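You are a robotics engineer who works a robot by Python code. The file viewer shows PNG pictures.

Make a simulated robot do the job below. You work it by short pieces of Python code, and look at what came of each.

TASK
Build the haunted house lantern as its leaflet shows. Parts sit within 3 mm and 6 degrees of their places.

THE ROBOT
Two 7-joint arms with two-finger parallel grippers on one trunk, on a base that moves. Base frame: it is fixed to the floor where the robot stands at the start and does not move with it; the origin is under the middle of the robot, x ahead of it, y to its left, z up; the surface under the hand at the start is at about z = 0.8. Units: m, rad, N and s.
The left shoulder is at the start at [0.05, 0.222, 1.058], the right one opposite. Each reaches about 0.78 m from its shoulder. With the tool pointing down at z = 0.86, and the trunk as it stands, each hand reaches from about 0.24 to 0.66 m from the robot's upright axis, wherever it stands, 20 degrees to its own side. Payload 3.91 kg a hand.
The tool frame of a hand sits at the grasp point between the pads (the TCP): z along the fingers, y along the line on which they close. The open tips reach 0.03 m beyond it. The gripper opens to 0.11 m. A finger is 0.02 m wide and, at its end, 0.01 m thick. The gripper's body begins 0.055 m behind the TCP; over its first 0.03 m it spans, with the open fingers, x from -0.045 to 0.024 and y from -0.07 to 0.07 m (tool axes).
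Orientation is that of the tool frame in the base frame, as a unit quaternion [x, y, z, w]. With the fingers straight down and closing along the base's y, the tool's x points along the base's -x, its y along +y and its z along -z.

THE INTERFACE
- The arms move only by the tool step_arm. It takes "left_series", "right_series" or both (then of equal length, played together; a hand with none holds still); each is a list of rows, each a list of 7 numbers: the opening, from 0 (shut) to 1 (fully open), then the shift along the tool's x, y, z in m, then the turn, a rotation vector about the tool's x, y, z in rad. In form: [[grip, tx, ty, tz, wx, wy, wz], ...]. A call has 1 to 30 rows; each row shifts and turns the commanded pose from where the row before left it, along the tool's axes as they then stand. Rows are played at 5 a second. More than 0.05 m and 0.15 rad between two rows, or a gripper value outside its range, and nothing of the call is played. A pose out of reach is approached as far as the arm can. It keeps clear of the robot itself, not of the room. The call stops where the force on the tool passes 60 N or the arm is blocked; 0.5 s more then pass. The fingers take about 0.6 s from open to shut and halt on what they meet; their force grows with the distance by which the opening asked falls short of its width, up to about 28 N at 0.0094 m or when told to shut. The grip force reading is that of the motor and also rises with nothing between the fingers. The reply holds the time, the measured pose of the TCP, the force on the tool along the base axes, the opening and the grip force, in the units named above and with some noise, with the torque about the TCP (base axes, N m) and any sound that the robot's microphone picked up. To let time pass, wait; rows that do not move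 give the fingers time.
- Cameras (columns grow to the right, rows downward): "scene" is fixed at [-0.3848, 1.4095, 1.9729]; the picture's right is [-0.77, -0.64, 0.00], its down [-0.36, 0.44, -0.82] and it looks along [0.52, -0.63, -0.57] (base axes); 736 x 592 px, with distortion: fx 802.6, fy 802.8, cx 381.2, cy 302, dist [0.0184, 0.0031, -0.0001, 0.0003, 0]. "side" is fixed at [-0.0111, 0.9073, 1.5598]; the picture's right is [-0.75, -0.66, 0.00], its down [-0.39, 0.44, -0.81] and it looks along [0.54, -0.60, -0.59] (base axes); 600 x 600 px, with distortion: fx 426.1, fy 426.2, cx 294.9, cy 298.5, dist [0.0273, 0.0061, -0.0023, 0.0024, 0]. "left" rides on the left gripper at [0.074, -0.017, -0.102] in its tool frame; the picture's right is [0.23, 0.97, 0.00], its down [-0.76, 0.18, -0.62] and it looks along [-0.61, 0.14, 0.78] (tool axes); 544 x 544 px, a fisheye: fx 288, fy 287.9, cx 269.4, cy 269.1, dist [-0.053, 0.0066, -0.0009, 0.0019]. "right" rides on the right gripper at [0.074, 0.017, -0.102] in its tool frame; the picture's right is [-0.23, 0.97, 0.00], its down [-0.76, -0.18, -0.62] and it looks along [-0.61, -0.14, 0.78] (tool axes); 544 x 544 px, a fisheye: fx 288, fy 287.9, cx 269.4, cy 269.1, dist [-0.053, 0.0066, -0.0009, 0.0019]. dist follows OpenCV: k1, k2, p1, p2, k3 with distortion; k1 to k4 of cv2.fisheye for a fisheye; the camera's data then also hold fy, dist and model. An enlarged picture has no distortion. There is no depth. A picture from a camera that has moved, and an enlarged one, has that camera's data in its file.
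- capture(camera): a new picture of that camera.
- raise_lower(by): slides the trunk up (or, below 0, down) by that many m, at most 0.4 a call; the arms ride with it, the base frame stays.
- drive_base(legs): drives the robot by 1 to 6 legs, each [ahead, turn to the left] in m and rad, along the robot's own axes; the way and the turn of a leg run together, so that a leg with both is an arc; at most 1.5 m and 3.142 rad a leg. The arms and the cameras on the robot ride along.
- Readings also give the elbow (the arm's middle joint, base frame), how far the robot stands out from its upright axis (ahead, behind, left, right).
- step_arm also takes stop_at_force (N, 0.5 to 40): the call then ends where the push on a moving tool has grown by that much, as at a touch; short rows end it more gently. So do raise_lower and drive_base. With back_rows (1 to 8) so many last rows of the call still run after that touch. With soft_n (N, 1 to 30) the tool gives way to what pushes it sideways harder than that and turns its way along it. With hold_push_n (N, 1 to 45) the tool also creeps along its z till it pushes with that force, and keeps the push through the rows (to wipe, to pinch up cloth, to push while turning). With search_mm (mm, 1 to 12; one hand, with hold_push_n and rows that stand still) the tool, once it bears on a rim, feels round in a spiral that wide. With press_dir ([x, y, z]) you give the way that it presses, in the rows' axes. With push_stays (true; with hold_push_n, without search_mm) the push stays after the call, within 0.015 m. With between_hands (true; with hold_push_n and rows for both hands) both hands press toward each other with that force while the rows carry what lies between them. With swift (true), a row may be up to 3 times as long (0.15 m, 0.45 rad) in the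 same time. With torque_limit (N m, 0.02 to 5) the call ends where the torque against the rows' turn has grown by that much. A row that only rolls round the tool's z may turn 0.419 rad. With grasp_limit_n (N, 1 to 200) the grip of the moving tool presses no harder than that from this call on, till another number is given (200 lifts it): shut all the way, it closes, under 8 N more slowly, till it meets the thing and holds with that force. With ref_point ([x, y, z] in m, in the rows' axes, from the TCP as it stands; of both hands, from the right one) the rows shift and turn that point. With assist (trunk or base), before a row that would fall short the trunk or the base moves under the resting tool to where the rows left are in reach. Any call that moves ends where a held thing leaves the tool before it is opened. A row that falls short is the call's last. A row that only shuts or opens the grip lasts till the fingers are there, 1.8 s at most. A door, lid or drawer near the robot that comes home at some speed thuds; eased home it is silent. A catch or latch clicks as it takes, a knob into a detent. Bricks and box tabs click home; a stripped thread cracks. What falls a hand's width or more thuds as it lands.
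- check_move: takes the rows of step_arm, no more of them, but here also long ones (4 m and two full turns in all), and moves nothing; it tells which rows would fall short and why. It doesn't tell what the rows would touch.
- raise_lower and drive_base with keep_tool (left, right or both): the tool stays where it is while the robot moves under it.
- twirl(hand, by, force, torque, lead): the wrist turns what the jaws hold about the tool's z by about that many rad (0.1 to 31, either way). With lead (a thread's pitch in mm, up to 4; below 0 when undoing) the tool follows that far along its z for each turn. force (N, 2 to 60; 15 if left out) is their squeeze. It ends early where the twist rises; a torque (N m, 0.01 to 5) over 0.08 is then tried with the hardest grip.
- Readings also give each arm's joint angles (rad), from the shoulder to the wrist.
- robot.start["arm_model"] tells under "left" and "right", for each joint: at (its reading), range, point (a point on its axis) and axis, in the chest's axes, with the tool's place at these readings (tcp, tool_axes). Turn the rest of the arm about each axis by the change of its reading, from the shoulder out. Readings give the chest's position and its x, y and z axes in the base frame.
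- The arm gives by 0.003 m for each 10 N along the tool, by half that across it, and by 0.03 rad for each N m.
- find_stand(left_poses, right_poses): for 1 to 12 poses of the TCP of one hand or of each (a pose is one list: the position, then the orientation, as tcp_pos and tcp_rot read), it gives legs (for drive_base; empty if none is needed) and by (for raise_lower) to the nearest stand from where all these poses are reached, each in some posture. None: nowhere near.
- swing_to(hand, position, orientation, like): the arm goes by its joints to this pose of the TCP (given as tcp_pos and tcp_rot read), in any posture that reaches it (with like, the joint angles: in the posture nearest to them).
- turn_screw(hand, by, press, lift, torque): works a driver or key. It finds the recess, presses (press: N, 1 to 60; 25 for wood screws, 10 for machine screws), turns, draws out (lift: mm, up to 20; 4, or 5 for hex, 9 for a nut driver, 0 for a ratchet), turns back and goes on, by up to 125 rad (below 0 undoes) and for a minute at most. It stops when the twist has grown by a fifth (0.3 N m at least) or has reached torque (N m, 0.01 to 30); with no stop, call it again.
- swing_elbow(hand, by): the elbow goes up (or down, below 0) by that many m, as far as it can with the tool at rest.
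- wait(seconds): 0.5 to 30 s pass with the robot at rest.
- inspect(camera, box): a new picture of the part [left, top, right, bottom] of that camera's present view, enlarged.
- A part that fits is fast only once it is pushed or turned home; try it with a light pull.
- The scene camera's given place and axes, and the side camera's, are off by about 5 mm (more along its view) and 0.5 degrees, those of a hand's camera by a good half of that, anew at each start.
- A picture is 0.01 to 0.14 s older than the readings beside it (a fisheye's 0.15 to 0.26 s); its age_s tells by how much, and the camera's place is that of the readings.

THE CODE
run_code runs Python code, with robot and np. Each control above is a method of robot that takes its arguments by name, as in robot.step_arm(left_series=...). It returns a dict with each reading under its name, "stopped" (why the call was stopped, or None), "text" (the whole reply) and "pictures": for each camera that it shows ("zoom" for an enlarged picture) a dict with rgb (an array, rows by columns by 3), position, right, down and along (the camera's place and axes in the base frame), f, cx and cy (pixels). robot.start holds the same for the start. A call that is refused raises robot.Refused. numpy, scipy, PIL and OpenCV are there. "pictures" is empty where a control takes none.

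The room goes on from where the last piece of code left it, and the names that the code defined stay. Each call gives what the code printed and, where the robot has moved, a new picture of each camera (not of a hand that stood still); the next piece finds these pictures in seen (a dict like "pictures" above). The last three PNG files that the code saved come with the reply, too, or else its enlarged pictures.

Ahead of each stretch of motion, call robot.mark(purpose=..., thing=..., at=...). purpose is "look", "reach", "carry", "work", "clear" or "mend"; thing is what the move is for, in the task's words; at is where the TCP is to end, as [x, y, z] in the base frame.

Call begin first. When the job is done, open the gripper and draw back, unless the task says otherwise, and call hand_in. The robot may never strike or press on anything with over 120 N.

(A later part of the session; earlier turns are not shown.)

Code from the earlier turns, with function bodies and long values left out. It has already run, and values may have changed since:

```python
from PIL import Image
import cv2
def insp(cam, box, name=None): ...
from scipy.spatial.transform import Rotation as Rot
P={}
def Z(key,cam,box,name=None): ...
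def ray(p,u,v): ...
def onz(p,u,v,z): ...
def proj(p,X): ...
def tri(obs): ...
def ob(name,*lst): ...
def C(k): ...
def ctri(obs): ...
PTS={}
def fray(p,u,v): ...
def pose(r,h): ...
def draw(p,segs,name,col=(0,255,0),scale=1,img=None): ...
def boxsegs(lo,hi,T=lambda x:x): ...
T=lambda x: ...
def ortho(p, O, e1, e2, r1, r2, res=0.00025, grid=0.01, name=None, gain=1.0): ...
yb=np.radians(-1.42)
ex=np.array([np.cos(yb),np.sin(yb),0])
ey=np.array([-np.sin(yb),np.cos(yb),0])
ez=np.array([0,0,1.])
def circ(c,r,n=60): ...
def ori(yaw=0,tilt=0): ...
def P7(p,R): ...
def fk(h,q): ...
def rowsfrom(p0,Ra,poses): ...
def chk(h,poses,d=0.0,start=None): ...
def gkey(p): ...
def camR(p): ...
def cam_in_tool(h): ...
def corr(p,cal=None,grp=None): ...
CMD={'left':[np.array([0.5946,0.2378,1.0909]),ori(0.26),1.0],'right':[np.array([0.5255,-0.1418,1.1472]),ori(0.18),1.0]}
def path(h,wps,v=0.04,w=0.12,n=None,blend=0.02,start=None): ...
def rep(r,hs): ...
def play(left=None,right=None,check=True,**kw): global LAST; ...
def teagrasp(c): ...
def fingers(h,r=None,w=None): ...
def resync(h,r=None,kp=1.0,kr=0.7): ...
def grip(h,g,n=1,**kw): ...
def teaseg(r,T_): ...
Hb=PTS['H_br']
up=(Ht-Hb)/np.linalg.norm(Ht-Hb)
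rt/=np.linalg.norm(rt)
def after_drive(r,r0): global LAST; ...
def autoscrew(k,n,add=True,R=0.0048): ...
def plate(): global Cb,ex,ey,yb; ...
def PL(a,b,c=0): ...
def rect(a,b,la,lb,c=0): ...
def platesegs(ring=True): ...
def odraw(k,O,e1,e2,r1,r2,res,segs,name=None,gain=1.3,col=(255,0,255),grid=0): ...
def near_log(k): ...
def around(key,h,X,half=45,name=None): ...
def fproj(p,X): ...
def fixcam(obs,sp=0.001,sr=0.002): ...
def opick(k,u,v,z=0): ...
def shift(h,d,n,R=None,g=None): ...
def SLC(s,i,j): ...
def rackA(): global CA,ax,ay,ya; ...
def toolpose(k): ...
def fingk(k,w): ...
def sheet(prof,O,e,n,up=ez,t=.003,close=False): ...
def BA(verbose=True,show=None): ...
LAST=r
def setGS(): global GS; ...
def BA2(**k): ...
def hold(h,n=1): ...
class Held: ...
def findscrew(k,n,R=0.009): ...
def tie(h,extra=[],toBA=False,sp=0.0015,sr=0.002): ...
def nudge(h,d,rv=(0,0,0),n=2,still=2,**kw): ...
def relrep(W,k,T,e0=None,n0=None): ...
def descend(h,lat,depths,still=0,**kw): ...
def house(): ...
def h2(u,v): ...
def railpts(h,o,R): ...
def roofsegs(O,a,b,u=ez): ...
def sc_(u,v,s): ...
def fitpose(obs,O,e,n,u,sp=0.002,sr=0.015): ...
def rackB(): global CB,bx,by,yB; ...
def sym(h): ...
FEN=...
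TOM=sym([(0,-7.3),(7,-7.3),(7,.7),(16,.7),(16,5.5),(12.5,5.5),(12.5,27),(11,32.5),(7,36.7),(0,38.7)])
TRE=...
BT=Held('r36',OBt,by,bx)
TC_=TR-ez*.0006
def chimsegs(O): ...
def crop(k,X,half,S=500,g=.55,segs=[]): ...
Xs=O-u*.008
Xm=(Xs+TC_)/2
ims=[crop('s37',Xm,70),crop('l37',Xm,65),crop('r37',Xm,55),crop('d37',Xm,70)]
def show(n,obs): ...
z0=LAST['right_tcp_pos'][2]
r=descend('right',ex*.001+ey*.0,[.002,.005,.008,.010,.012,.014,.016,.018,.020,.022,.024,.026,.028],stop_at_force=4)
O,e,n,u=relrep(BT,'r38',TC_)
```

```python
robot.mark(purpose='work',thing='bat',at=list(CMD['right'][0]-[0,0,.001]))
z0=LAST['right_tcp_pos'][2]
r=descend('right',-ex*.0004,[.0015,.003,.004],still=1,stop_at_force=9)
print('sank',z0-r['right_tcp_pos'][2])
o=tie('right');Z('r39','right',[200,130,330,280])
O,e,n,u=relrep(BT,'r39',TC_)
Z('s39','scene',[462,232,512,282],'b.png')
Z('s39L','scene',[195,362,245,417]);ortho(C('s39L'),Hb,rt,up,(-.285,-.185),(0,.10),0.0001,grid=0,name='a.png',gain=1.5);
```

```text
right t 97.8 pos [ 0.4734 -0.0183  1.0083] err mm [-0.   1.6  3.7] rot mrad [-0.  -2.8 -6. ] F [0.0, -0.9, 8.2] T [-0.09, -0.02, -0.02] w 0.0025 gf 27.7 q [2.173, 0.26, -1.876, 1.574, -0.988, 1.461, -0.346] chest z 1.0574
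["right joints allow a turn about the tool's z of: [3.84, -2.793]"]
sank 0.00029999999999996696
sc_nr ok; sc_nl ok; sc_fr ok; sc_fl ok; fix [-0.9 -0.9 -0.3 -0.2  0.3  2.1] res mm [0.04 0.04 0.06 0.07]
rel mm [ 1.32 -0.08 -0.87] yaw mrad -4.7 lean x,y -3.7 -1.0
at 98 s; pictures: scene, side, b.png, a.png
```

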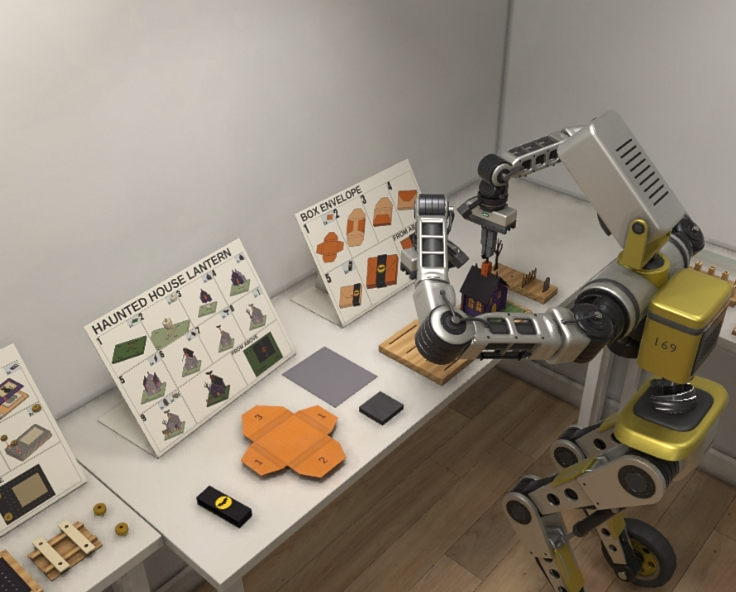

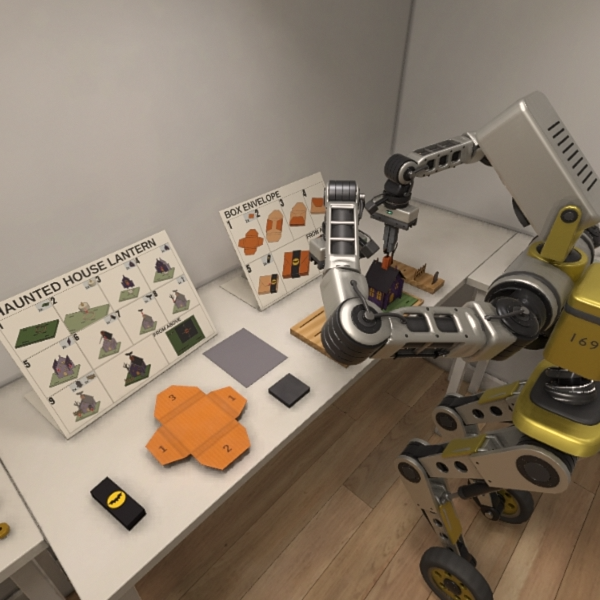

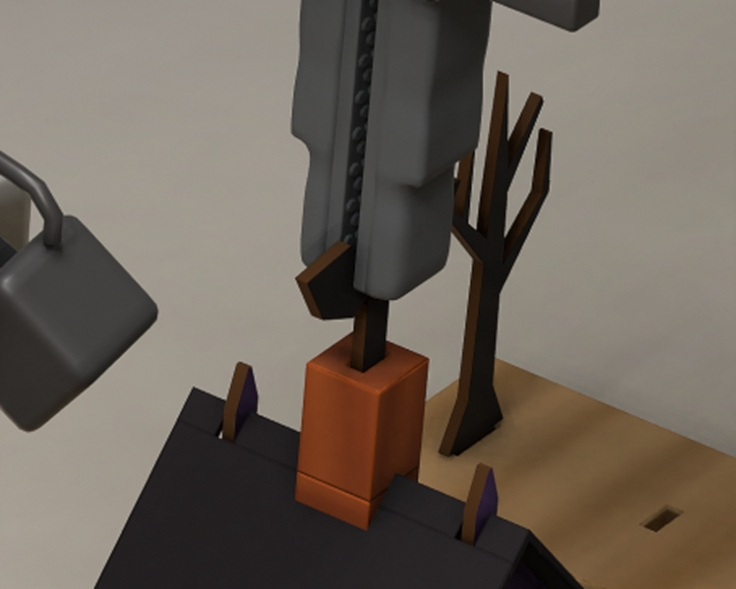

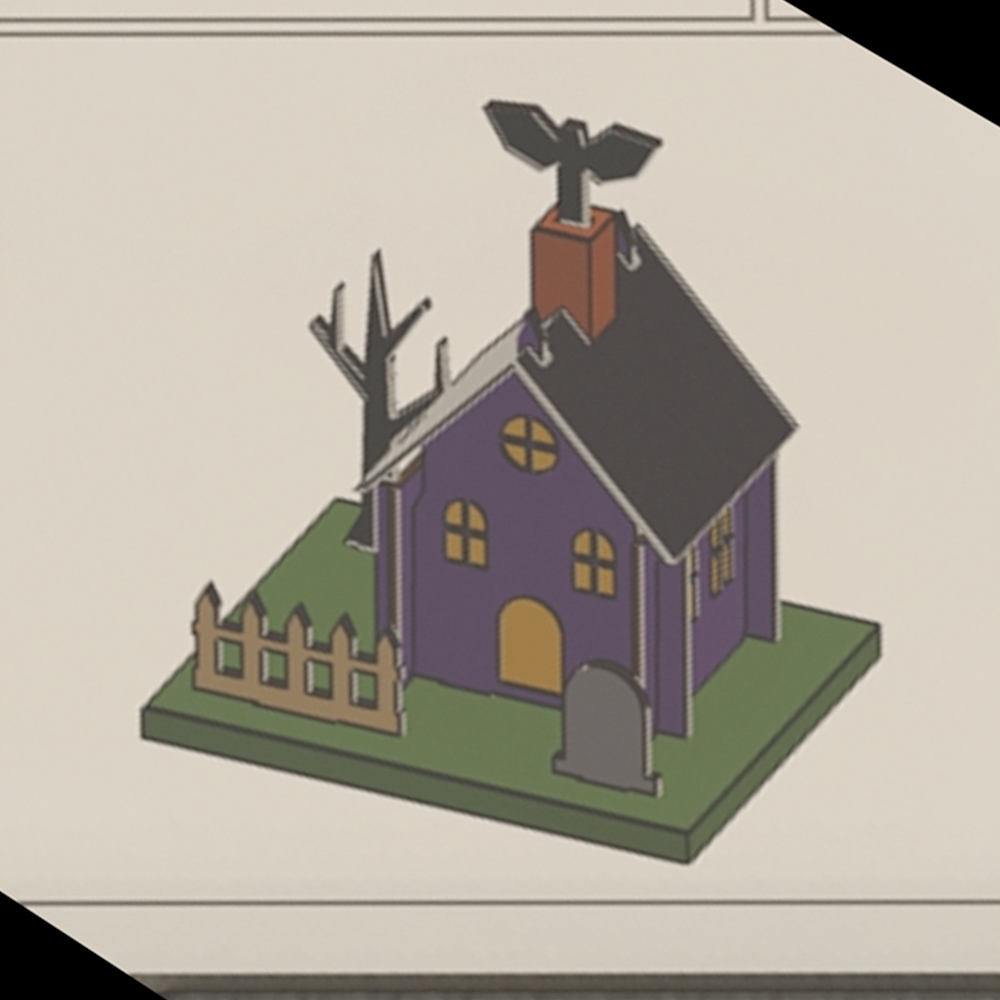

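```python
tp,tR=toolpose('r39');print(tp,CMD['right'][0],(tR*CMD['right'][1].inv()).as_rotvec());CMD['right'][0]=tp-[0,0,.003]
robot.mark(purpose='clear',thing='bat',at=list(tp+[0,0,.03]))
p0,R_,_=CMD['right'];r=play(right=[(p0+[0,0,.0025],R_,0.0),(p0+[0,0,.0025],R_,0.22),(p0+[0,0,.0025],R_,0.22)],check=False)
OT=CB+bx*.078;R=ori(-90+np.degrees(yB),12);g=OT+ez*.042-R.apply([0,0,.03])
robot.mark(purpose='reach',thing='tree',at=list(g))
p0=CMD['right'][0]
Rp=path('right',[(p0+[0,-.02,.02],),(p0+[0,-.06,.02],),(g+[0,0,.08],R,.24),(g+[.001,0,0],R,.24)],v=0.032,blend=0.012);print(len(Rp))
r=play(right=Rp+Rp[-1:]*2)
o=tie('right',toBA=True);Z('r40','right',[170,90,380,310])
draw(C('r40'),fingk('r40',r['right_gripper_width'])+sheet(TRE,OT,by,bx)+[[PTS[k]] for k in['B_fl','B_fr']],'a.png',scale=1.8)
tp,tR=toolpose('r40');print(tp,[(tp-g)@a*1000 for a in(bx,by,ez)],(tR*R.inv()).as_rotvec())
Z('s40','scene',[455,235,525,305],'b.png');
```

```text
[ 0.4739 -0.0201  1.0086] [ 0.4734 -0.0199  1.0046] [ 0.0015 -0.0037 -0.0057]
right t 98.7 pos [ 0.474  -0.0182  1.0064] err mm [ 0.1  1.9 -1.7] rot mrad [-1.4 -1.4 -6. ] F [0.8, -0.2, -0.2] T [0.04, 0.01, 0.03] w 0.0244 gf 0.0 q [2.171, 0.26, -1.878, 1.58, -0.991, 1.456, -0.344] chest z 1.0573
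["right joints allow a turn about the tool's z of: [3.84, -2.793]"]
12
right t 101.6 pos [ 0.5516 -0.1918  0.8885] err mm [-0.5  0.1 -3. ] rot mrad [-3.2 -2.9 -0.2] F [-0.1, -0.9, 1.0] T [0.0, 0.02, 0.0] w 0.0266 gf 0.1 q [1.983, 0.499, -2.129, 1.527, -1.316, 1.424, -0.642] chest z 1.058
["right joints allow a turn about the tool's z of: [3.665, -2.269]"]
sc_nr ok; sc_fr ok; fix [-0.3 -1.8 -0.4 -0.3 -0.1  0.2] res mm [0.02 0.03]
[ 0.5525 -0.1921  0.8886] [np.float64(1.3691462584454692), np.float64(-0.1131962844807886), np.float64(-2.899027313484459)] [-0.003  -0.0074 -0.0004]
at 102 s; pictures: scene, right, side, a.png, b.png
```

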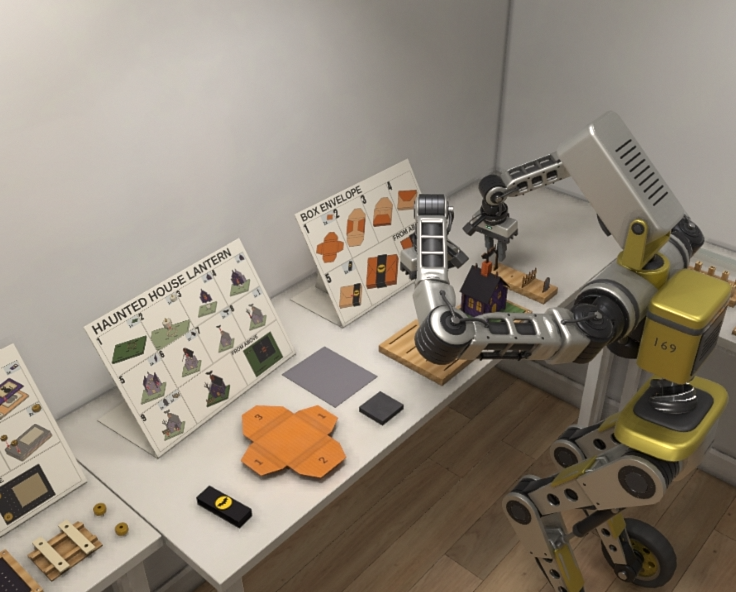

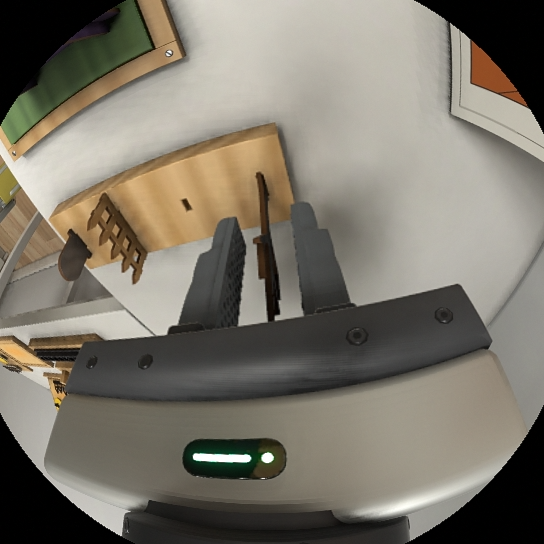

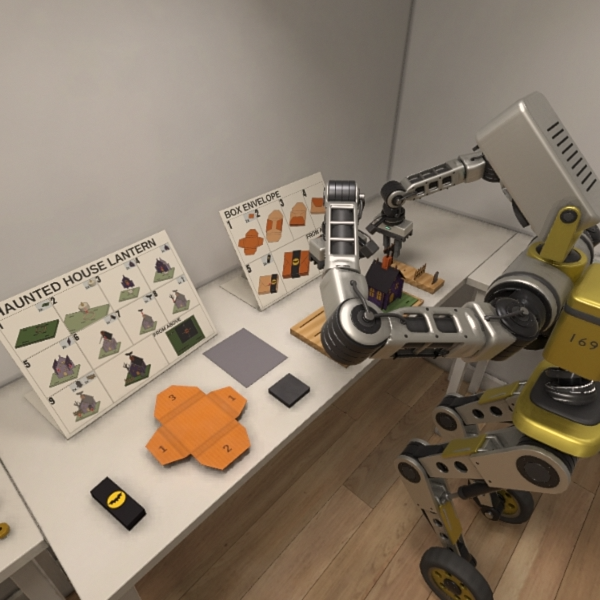

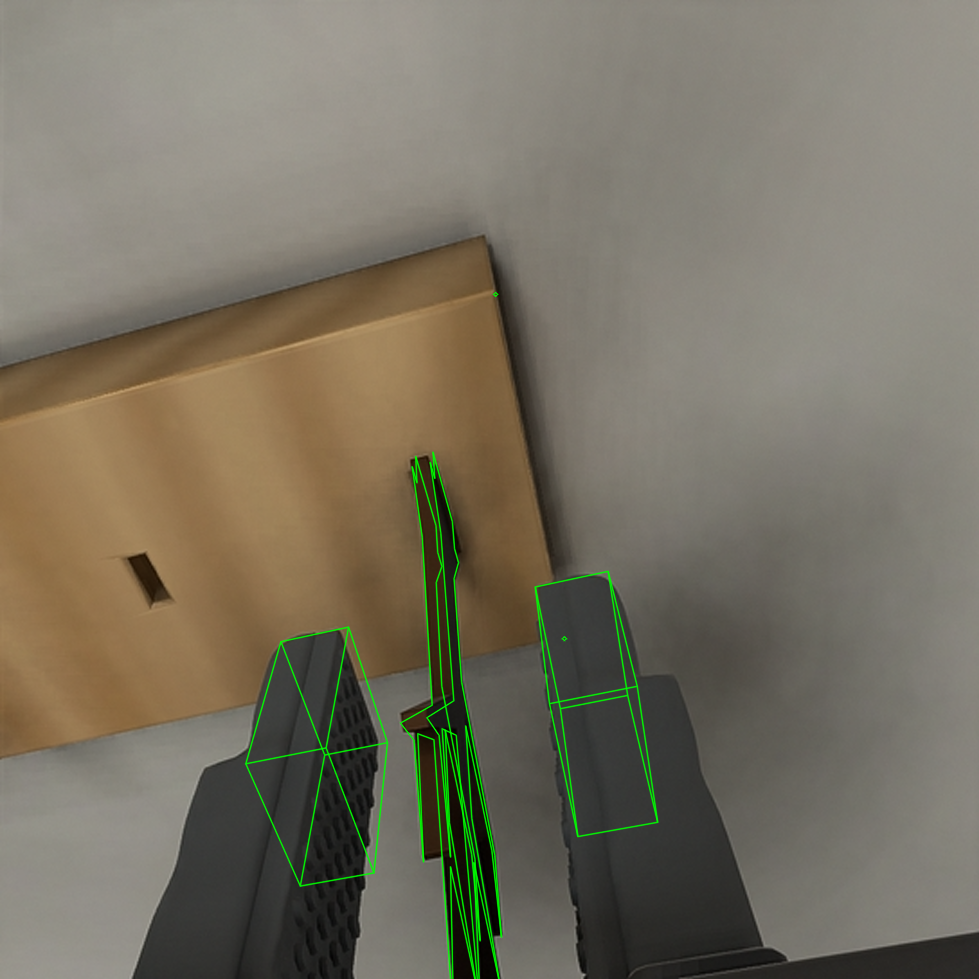

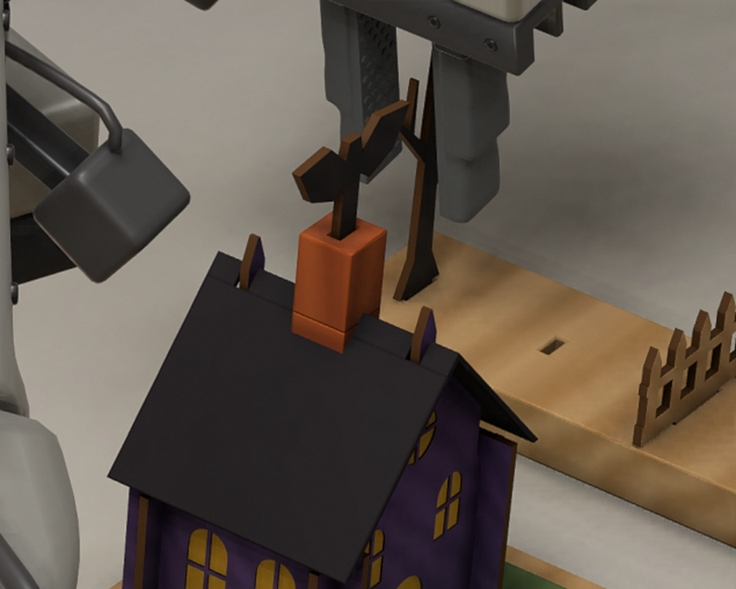

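```python
CMD['right'][0]=tp.copy();pr0=np.array(LAST['right_tcp_pos'])
p0,R_,g_=CMD['right'];b=p0-bx*.0011;R2=Rot.from_rotvec([0,.004,0])*R_
r=play(right=[(b,R2,.17),(b,R2,.12)],check=False);print('moved',(np.array(r['right_tcp_pos'])-pr0)*1000)
r=grip('right',0.0)
o=tie('right');Z('r41','right',[200,140,330,290])
draw(C('r41'),sheet(TRE,OT,by,bx),'c.png',scale=1.5)
tp,tR=toolpose('r41');print(tp,[(tp-g)@a*1000 for a in(bx,by,ez)],(tR*R.inv()).as_rotvec())
TT=Held('r41',OT,by,bx);TT.O[1]=-0.0006;print(TT.O,TT.e,TT.up)
if 0.001<r['right_gripper_width']<0.004:
    CMD['right'][0]=tp.copy()
    TTg=PL(.045,.061,-.0007);tgt,_=TT.tool_for(TTg,ey);R=Rot.from_euler('z',yb-yB)*CMD['right'][1]
    robot.mark(purpose='carry',thing='tree',at=list(tgt))
    p0=CMD['right'][0]
    Rp=path('right',[(p0+[0,0,.04],),(np.r_[.558,-.12,p0[2]+.05],R),(np.r_[.556,tgt[1]+.002,p0[2]+.05],R),(tgt+[0.002,.004,.04],R),(tgt+[0,.001,.016],R)],v=0.032,blend=0.012);print(len(Rp))
    r=play(right=Rp+Rp[-1:]*2)
    if r:
        o=tie('right',toBA=True);Z('r42','right',[200,120,330,270])
        O,e,n,u=relrep(TT,'r42',TTg)
        draw(C('r42'),sheet(TRE,O,e,n,u)+platesegs(False),'a.png',scale=1.6)
        o=tie('left');Z('l42','left',[85,190,155,260]);draw(C('l42'),sheet(TRE,O,e,n,u)+platesegs(False),'b.png',scale=1.6)
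```

```text
right t 102.1 pos [ 0.5509 -0.1922  0.8883] err mm [-0.5 -0.2 -0.3] rot mrad [ 2.5 -4.5 -3.4] F [-0.1, -0.2, -0.1] T [-0.01, -0.01, -0.01] w 0.0137 gf 0.0 q [1.984, 0.504, -2.126, 1.529, -1.309, 1.426, -0.646] chest z 1.058
["right joints allow a turn about the tool's z of: [3.665, -2.269]"]
moved [-0.7 -0.4 -0.2]
right t 102.7 pos [ 0.551  -0.1921  0.8884] err mm [-0.4 -0.1 -0.2] rot mrad [ 2.5 -4.5 -3.4] F [0.0, -0.3, -0.8] T [-0.04, -0.03, -0.03] w 0.0027 gf 28.5 q [1.984, 0.504, -2.126, 1.529, -1.309, 1.426, -0.648] chest z 1.058
["right joints allow a turn about the tool's z of: [3.665, -2.269]"]
sc_nr ok; sc_fr ok; fix [-1.   0.7 -0.3  0.  -0.1  0.4] res mm [0.03 0.05]
[ 0.5511 -0.192   0.8895] [np.float64(0.024981429738623568), np.float64(-0.08622393995788914), np.float64(-1.9817908652733918)] [ 0.0038 -0.0026 -0.0007]
[ 0.0081 -0.0006  0.0692] [ 0.9789  0.     -0.2042] [-0.2042  0.     -0.9789]
14
right t 106.0 pos [0.5047 0.0648 0.9014] err mm [-0.6  3.6  0.8] rot mrad [ 2.5 -4.5 -5.2] F [0.7, 0.4, -0.2] T [-0.01, 0.01, 0.01] w 0.0028 gf 28.2 q [1.92, -0.182, -1.983, 1.133, -1.115, 1.513, -0.353] chest z 1.0562
["right joints allow a turn about the tool's z of: [3.316, -2.618]"]
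sc_nr no; sc_nl ok; sc_fr ok; sc_fl ok; fix [-0.9 -1.9 -0.1 -0.1 -0.2  1.6] res mm [0.05 0.13 0.17]
rel mm [-0.08  3.33 15.77] yaw mrad -3.7 lean x,y 0.3 -0.0
sc_nr ok; sc_nl ok; sc_fr no; sc_fl ok; fix [-0.4 -0.2 -0.4  0.   0.4  0.5] res mm [0.02 0.03 0.03]
at 106 s; pictures: scene, right, side, c.png, a.png, b.png
```

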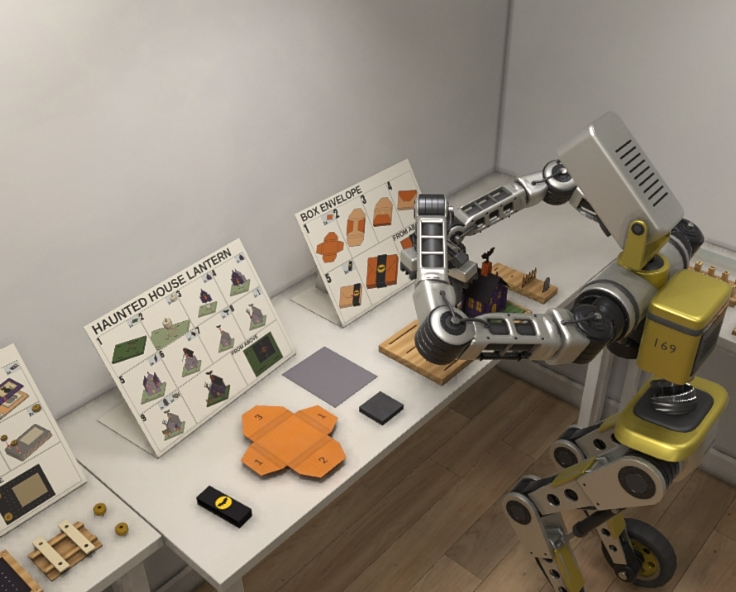

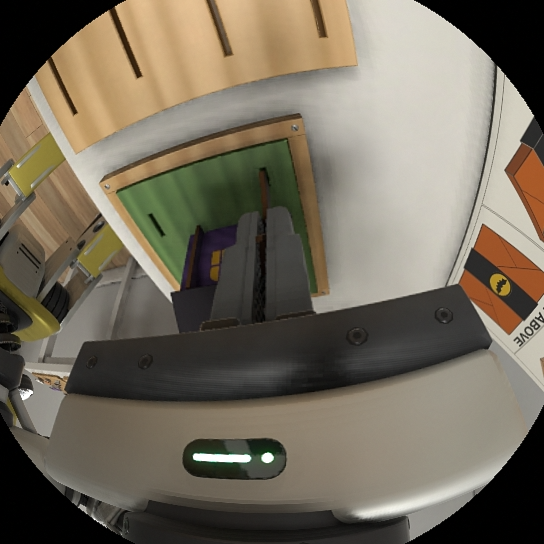

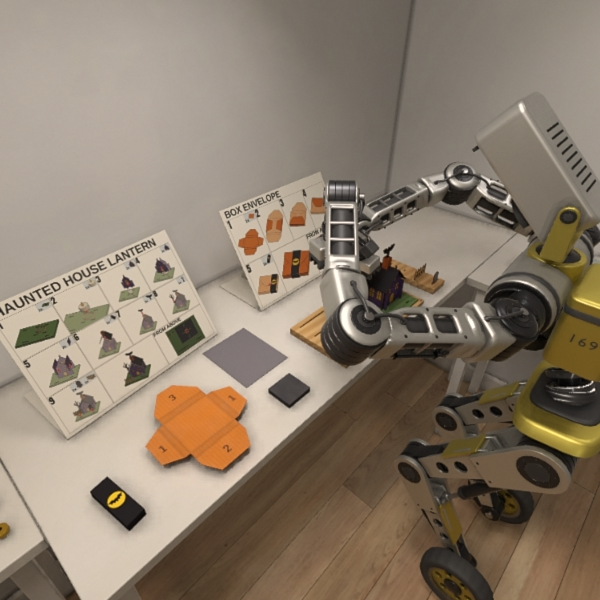

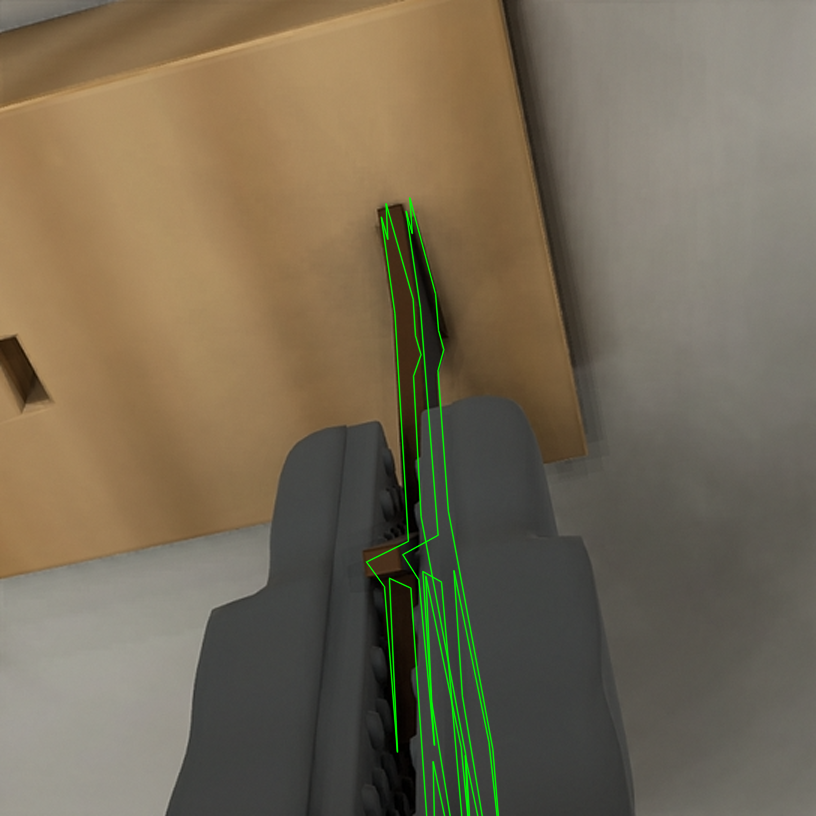

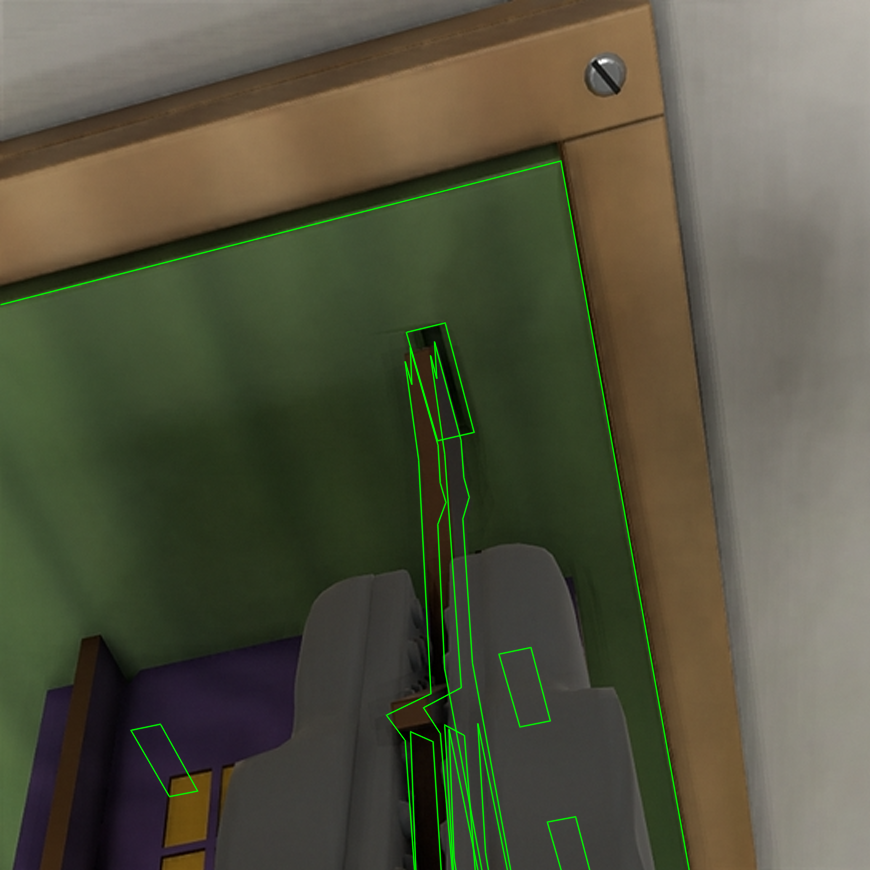

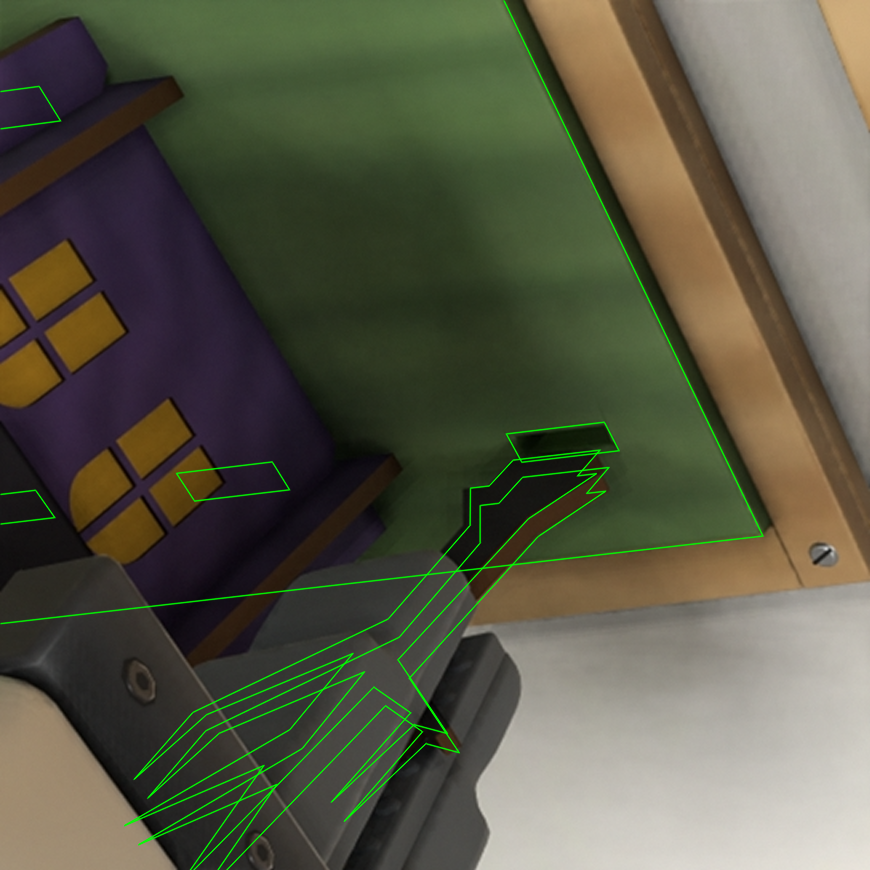

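```python
z0=LAST['right_tcp_pos'][2]
r=descend('right',ex*.0002-ey*.0031,[.001,.004,.006,.008,.010,.012,.014,.016,.0175,.019,.020],stop_at_force=6)
print('sank',z0-r['right_tcp_pos'][2])
o=tie('right');Z('r43','right',[200,120,330,270])
O,e,n,u=relrep(TT,'r43',TTg)
draw(C('r43'),[],'a.png',scale=1.2)
o=tie('left');Z('l43','left',[85,190,155,260]);Image.fromarray((255*(P['l43']['rgb']/255.)**.6).astype(np.uint8)).resize((700,700),Image.BICUBIC).save('b.png')
```

```text
right t 107.9 pos [0.505  0.0591 0.8917] err mm [-0.4  1.  11.1] rot mrad [ 5.3 -1.7 -5.5] F [-0.5, 2.1, 0.0] T [0.09, 0.04, 0.02] w 0.0028 gf 27.6 q [1.908, -0.169, -1.99, 1.15, -1.127, 1.496, -0.349] chest z 1.0561
STOPPED stopped in row 7 (right hand): the force on the tool changed by as much as was asked; the commanded pose now lies on the row's line, as far along as the tool got
["right joints allow a turn about the tool's z of: [3.491, -2.618]", "stopped in row 7 (right hand): the force on the tool changed by as much as was asked; the commanded pose now lies on the row's line, as far along as the tool got"]
sank 0.009699999999999931
sc_nr no; sc_nl ok; sc_fr ok; sc_fl ok; fix [-0.8 -0.9 -0.4 -0.4 -0.4  0.8] res mm [0.06 0.08 0.13]
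rel mm [ 0.3  -0.31  7.03] yaw mrad -2.8 lean x,y 0.8 -2.9
sc_nr ok; sc_nl ok; sc_fr no; sc_fl ok; fix [-0.2 -0.3 -0.7  0.3  0.3  0.3] res mm [0.02 0.04 0.04]
at 108 s; pictures: scene, right, side, a.png, b.png
```

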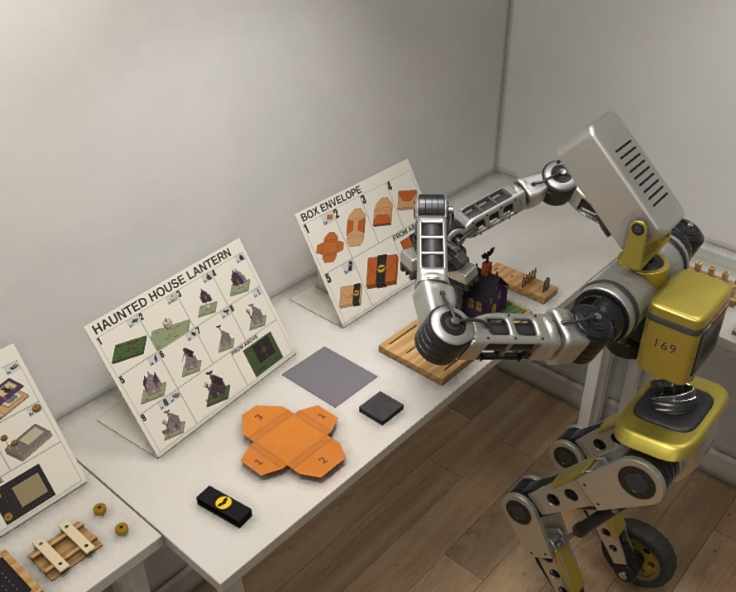

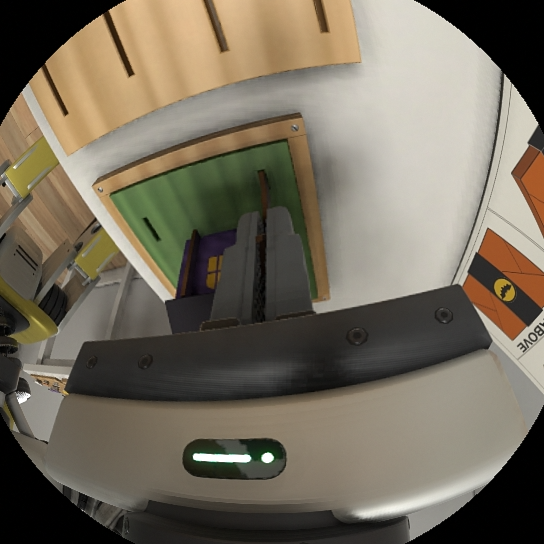

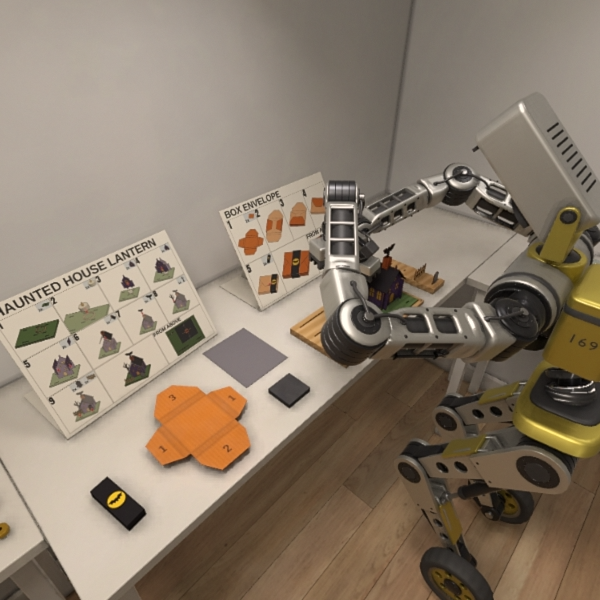

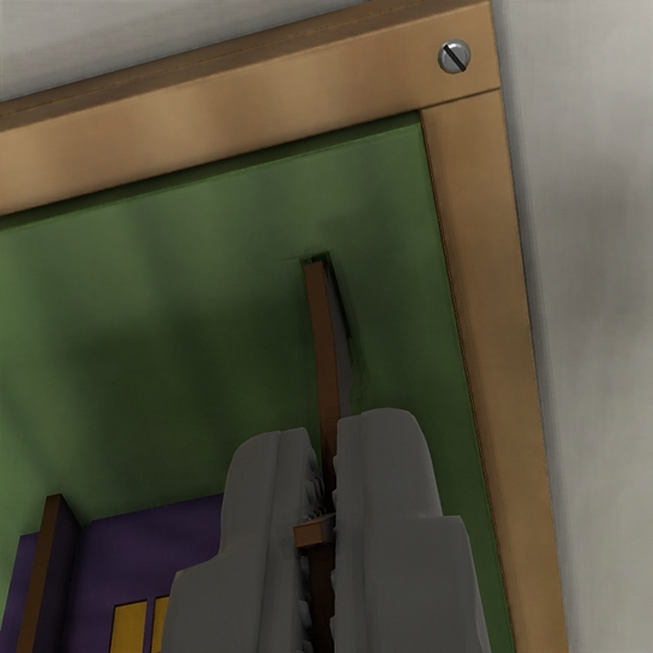

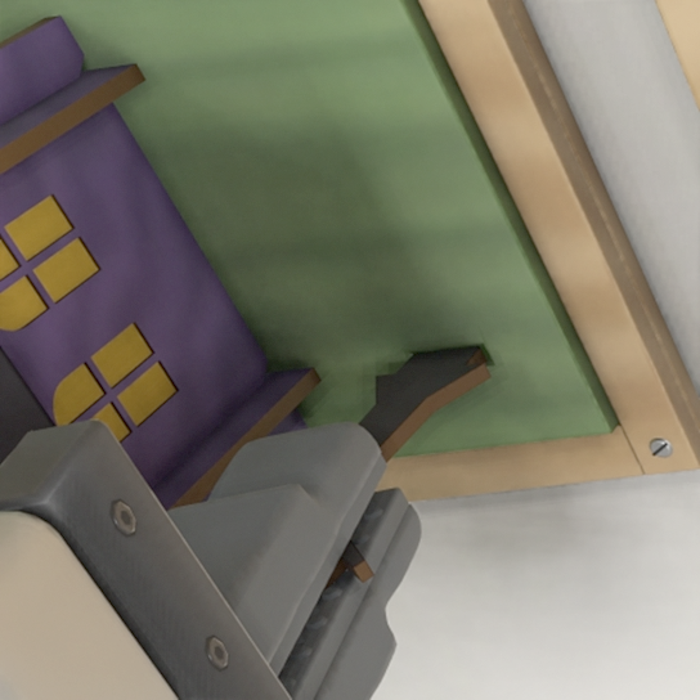

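```python
z0=LAST['right_tcp_pos'][2]
r=descend('right',ey*.0008,[.0,.0015,.003,.005,.007,.0085,.010,.011],stop_at_force=7)
print('sank',z0-r['right_tcp_pos'][2])
o=tie('right');Z('r44','right',[200,120,330,270])
O,e,n,u=relrep(TT,'r44',TTg)
o=tie('left');Z('l44','left',[85,190,155,260]);Image.fromarray((255*(P['l44']['rgb']/255.)**.6).astype(np.uint8)).resize((700,700),Image.BICUBIC).save('b.png')
```

```text
right t 110.2 pos [0.5051 0.0607 0.885 ] err mm [-0.3  1.8  4.3] rot mrad [ 3.9 -3.1 -5.3] F [0.3, 1.1, 1.5] T [-0.03, -0.05, 0.02] w 0.0028 gf 28.4 q [1.895, -0.171, -1.997, 1.154, -1.136, 1.485, -0.342] chest z 1.0561
STOPPED stopped in row 8 (right hand): the force on the tool changed by as much as was asked; the commanded pose now lies on the row's line, as far along as the tool got
["right joints allow a turn about the tool's z of: [3.491, -2.618]", "stopped in row 8 (right hand): the force on the tool changed by as much as was asked; the commanded pose now lies on the row's line, as far along as the tool got"]
sank 0.006700000000000039
sc_nr no; sc_nl ok; sc_fr ok; sc_fl ok; fix [-1.  -1.8 -0.6 -0.6 -0.3  1.6] res mm [0.05 0.09 0.14]
rel mm [ 0.24 -0.77  0.64] yaw mrad -3.2 lean x,y -2.1 -1.4
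sc_nr ok; sc_nl ok; sc_fr no; sc_fl ok; fix [-0.2 -0.3 -0.8  0.3  0.4  0.4] res mm [0.02 0.03 0.04]
at 110 s; pictures: scene, right, side, b.png
```

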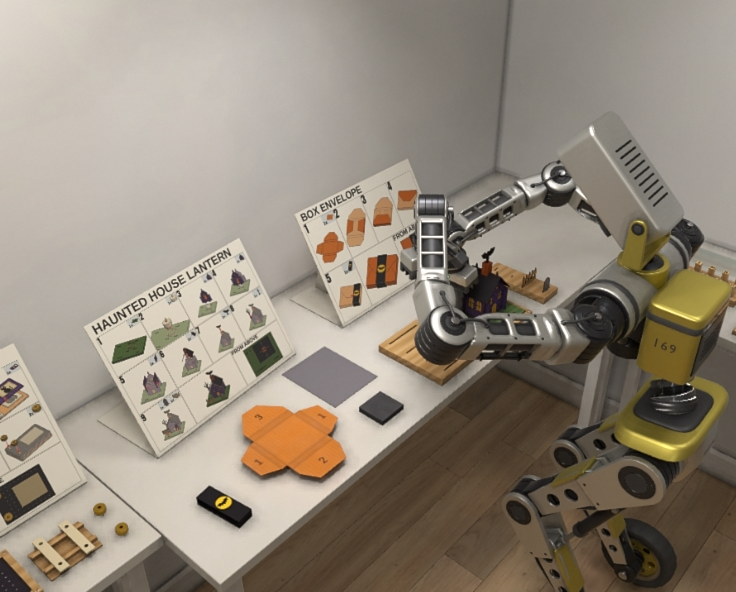

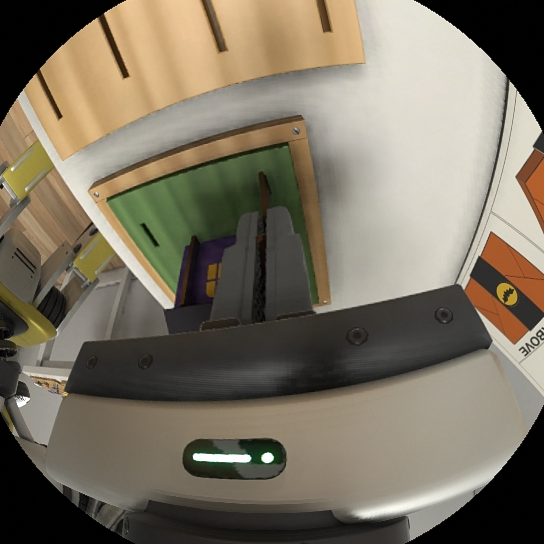

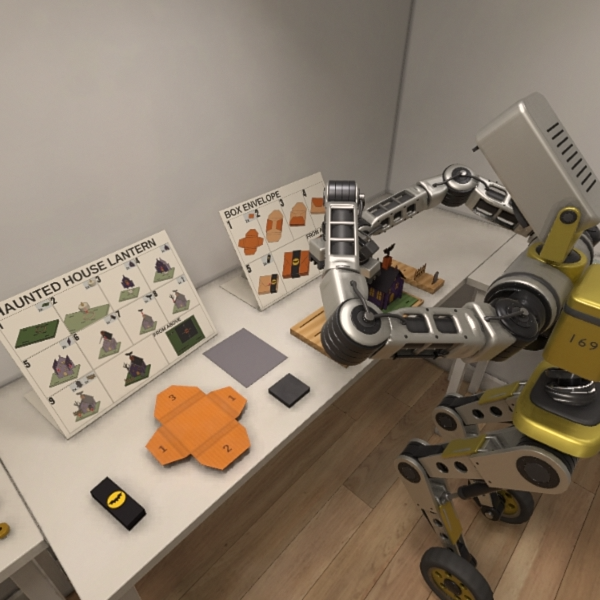

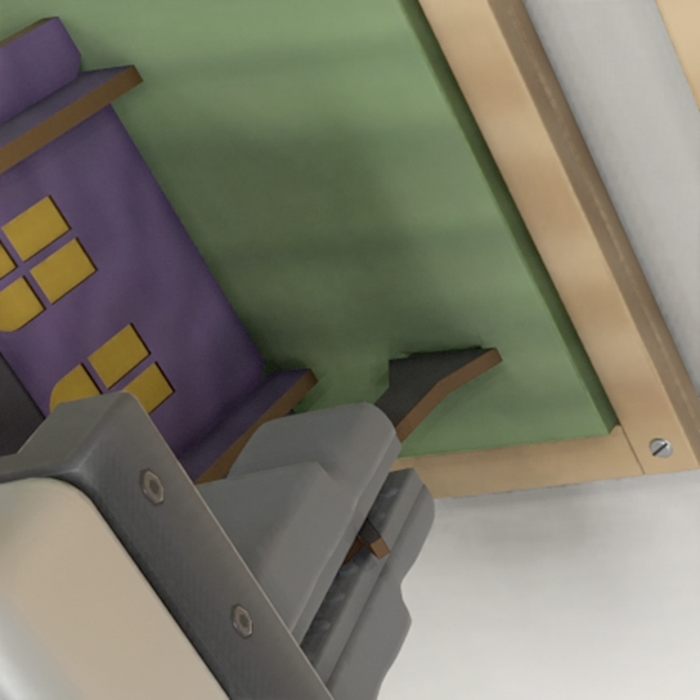

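```python
tp,tR=toolpose('r44');print(tp,CMD['right'][0],(tR*CMD['right'][1].inv()).as_rotvec());CMD['right'][0]=tp-[0,0.001,.0005]
CMD['right'][1]=Rot.from_rotvec(0.5*(tR*CMD['right'][1].inv()).as_rotvec())*CMD['right'][1]
robot.mark(purpose='clear',thing='tree',at=list(tp+[0,0.01,.1]))
r=grip('right',0.2)
OFe=CB-bx*.026;R=ori(-90+np.degrees(yB));g=OFe+by*.013+ez*.041
robot.mark(purpose='reach',thing='fence',at=list(g))
p0=CMD['right'][0]
Rp=path('right',[(p0+[0,.012,.08],),([.495,.055,1.045],ori(-91.6,6)),(np.r_[g[0]+.005,g[1]+.02,1.05],R),(g+[0,0,.13],R,.24),(g,R,.24)],v=0.038,blend=0.012);print(len(Rp))
r=play(right=Rp+Rp[-1:]*2)
o=tie('right',toBA=True);Z('r45','right',[150,110,360,320])
draw(C('r45'),fingk('r45',r['right_gripper_width'])+sheet(FEN,OFe,by,bx)+sheet(TOM,CB-bx*.078,by,bx),'a.png',scale=1.8)
tp,tR=toolpose('r45');print(tp,[(tp-g)@a*1000 for a in(bx,by,ez)],(tR*R.inv()).as_rotvec())
o=tie('left');Z('l45','left',[30,130,165,260]);odraw('l45',PL(0,0),-ey,ex,(-.095,.095),(-.075,.075),0.0002,platesegs(False),'b.png');
```

```text
[0.5054 0.0593 0.8853] [0.5054 0.0589 0.885 ] [ 0.0052 -0.0062 -0.0032]
right t 110.8 pos [0.5045 0.0595 0.8843] err mm [-0.9  1.2 -0.5] rot mrad [ 1.3  0.  -3.7] F [0.2, -0.4, 0.0] T [0.01, 0.0, -0.01] w 0.0218 gf 0.0 q [1.895, -0.169, -1.997, 1.154, -1.136, 1.485, -0.344] chest z 1.0562
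["right joints allow a turn about the tool's z of: [3.491, -2.618]"]
18
right t 115.1 pos [ 0.447  -0.1798  0.8592] err mm [-0.3  2.4 -2. ] rot mrad [-5.7  0.1  2.4] F [0.5, -0.1, -1.0] T [0.0, -0.02, 0.01] w 0.0256 gf 0.2 q [1.939, 0.81, -2.032, 2.035, -1.424, 1.3, -0.394] chest z 1.0554
["right joints allow a turn about the tool's z of: [3.491, -2.618]"]
sc_nr ok; sc_fr ok; fix [-1.6 -1.2 -0.5 -0.2  0.1  1.4] res mm [0.09 0.07]
[ 0.4464 -0.1816  0.8592] [np.float64(-0.997689167451648), np.float64(0.6330955098497429), np.float64(-1.9765585529439855)] [-0.0039 -0.0002  0.0012]
sc_nr ok; sc_nl ok; sc_fr no; sc_fl ok; fix [-0.3 -0.2 -0.4  0.2  0.4  0.6] res mm [0.02 0.05 0.04]
at 115 s; pictures: scene, right, side, a.png, b.png
```

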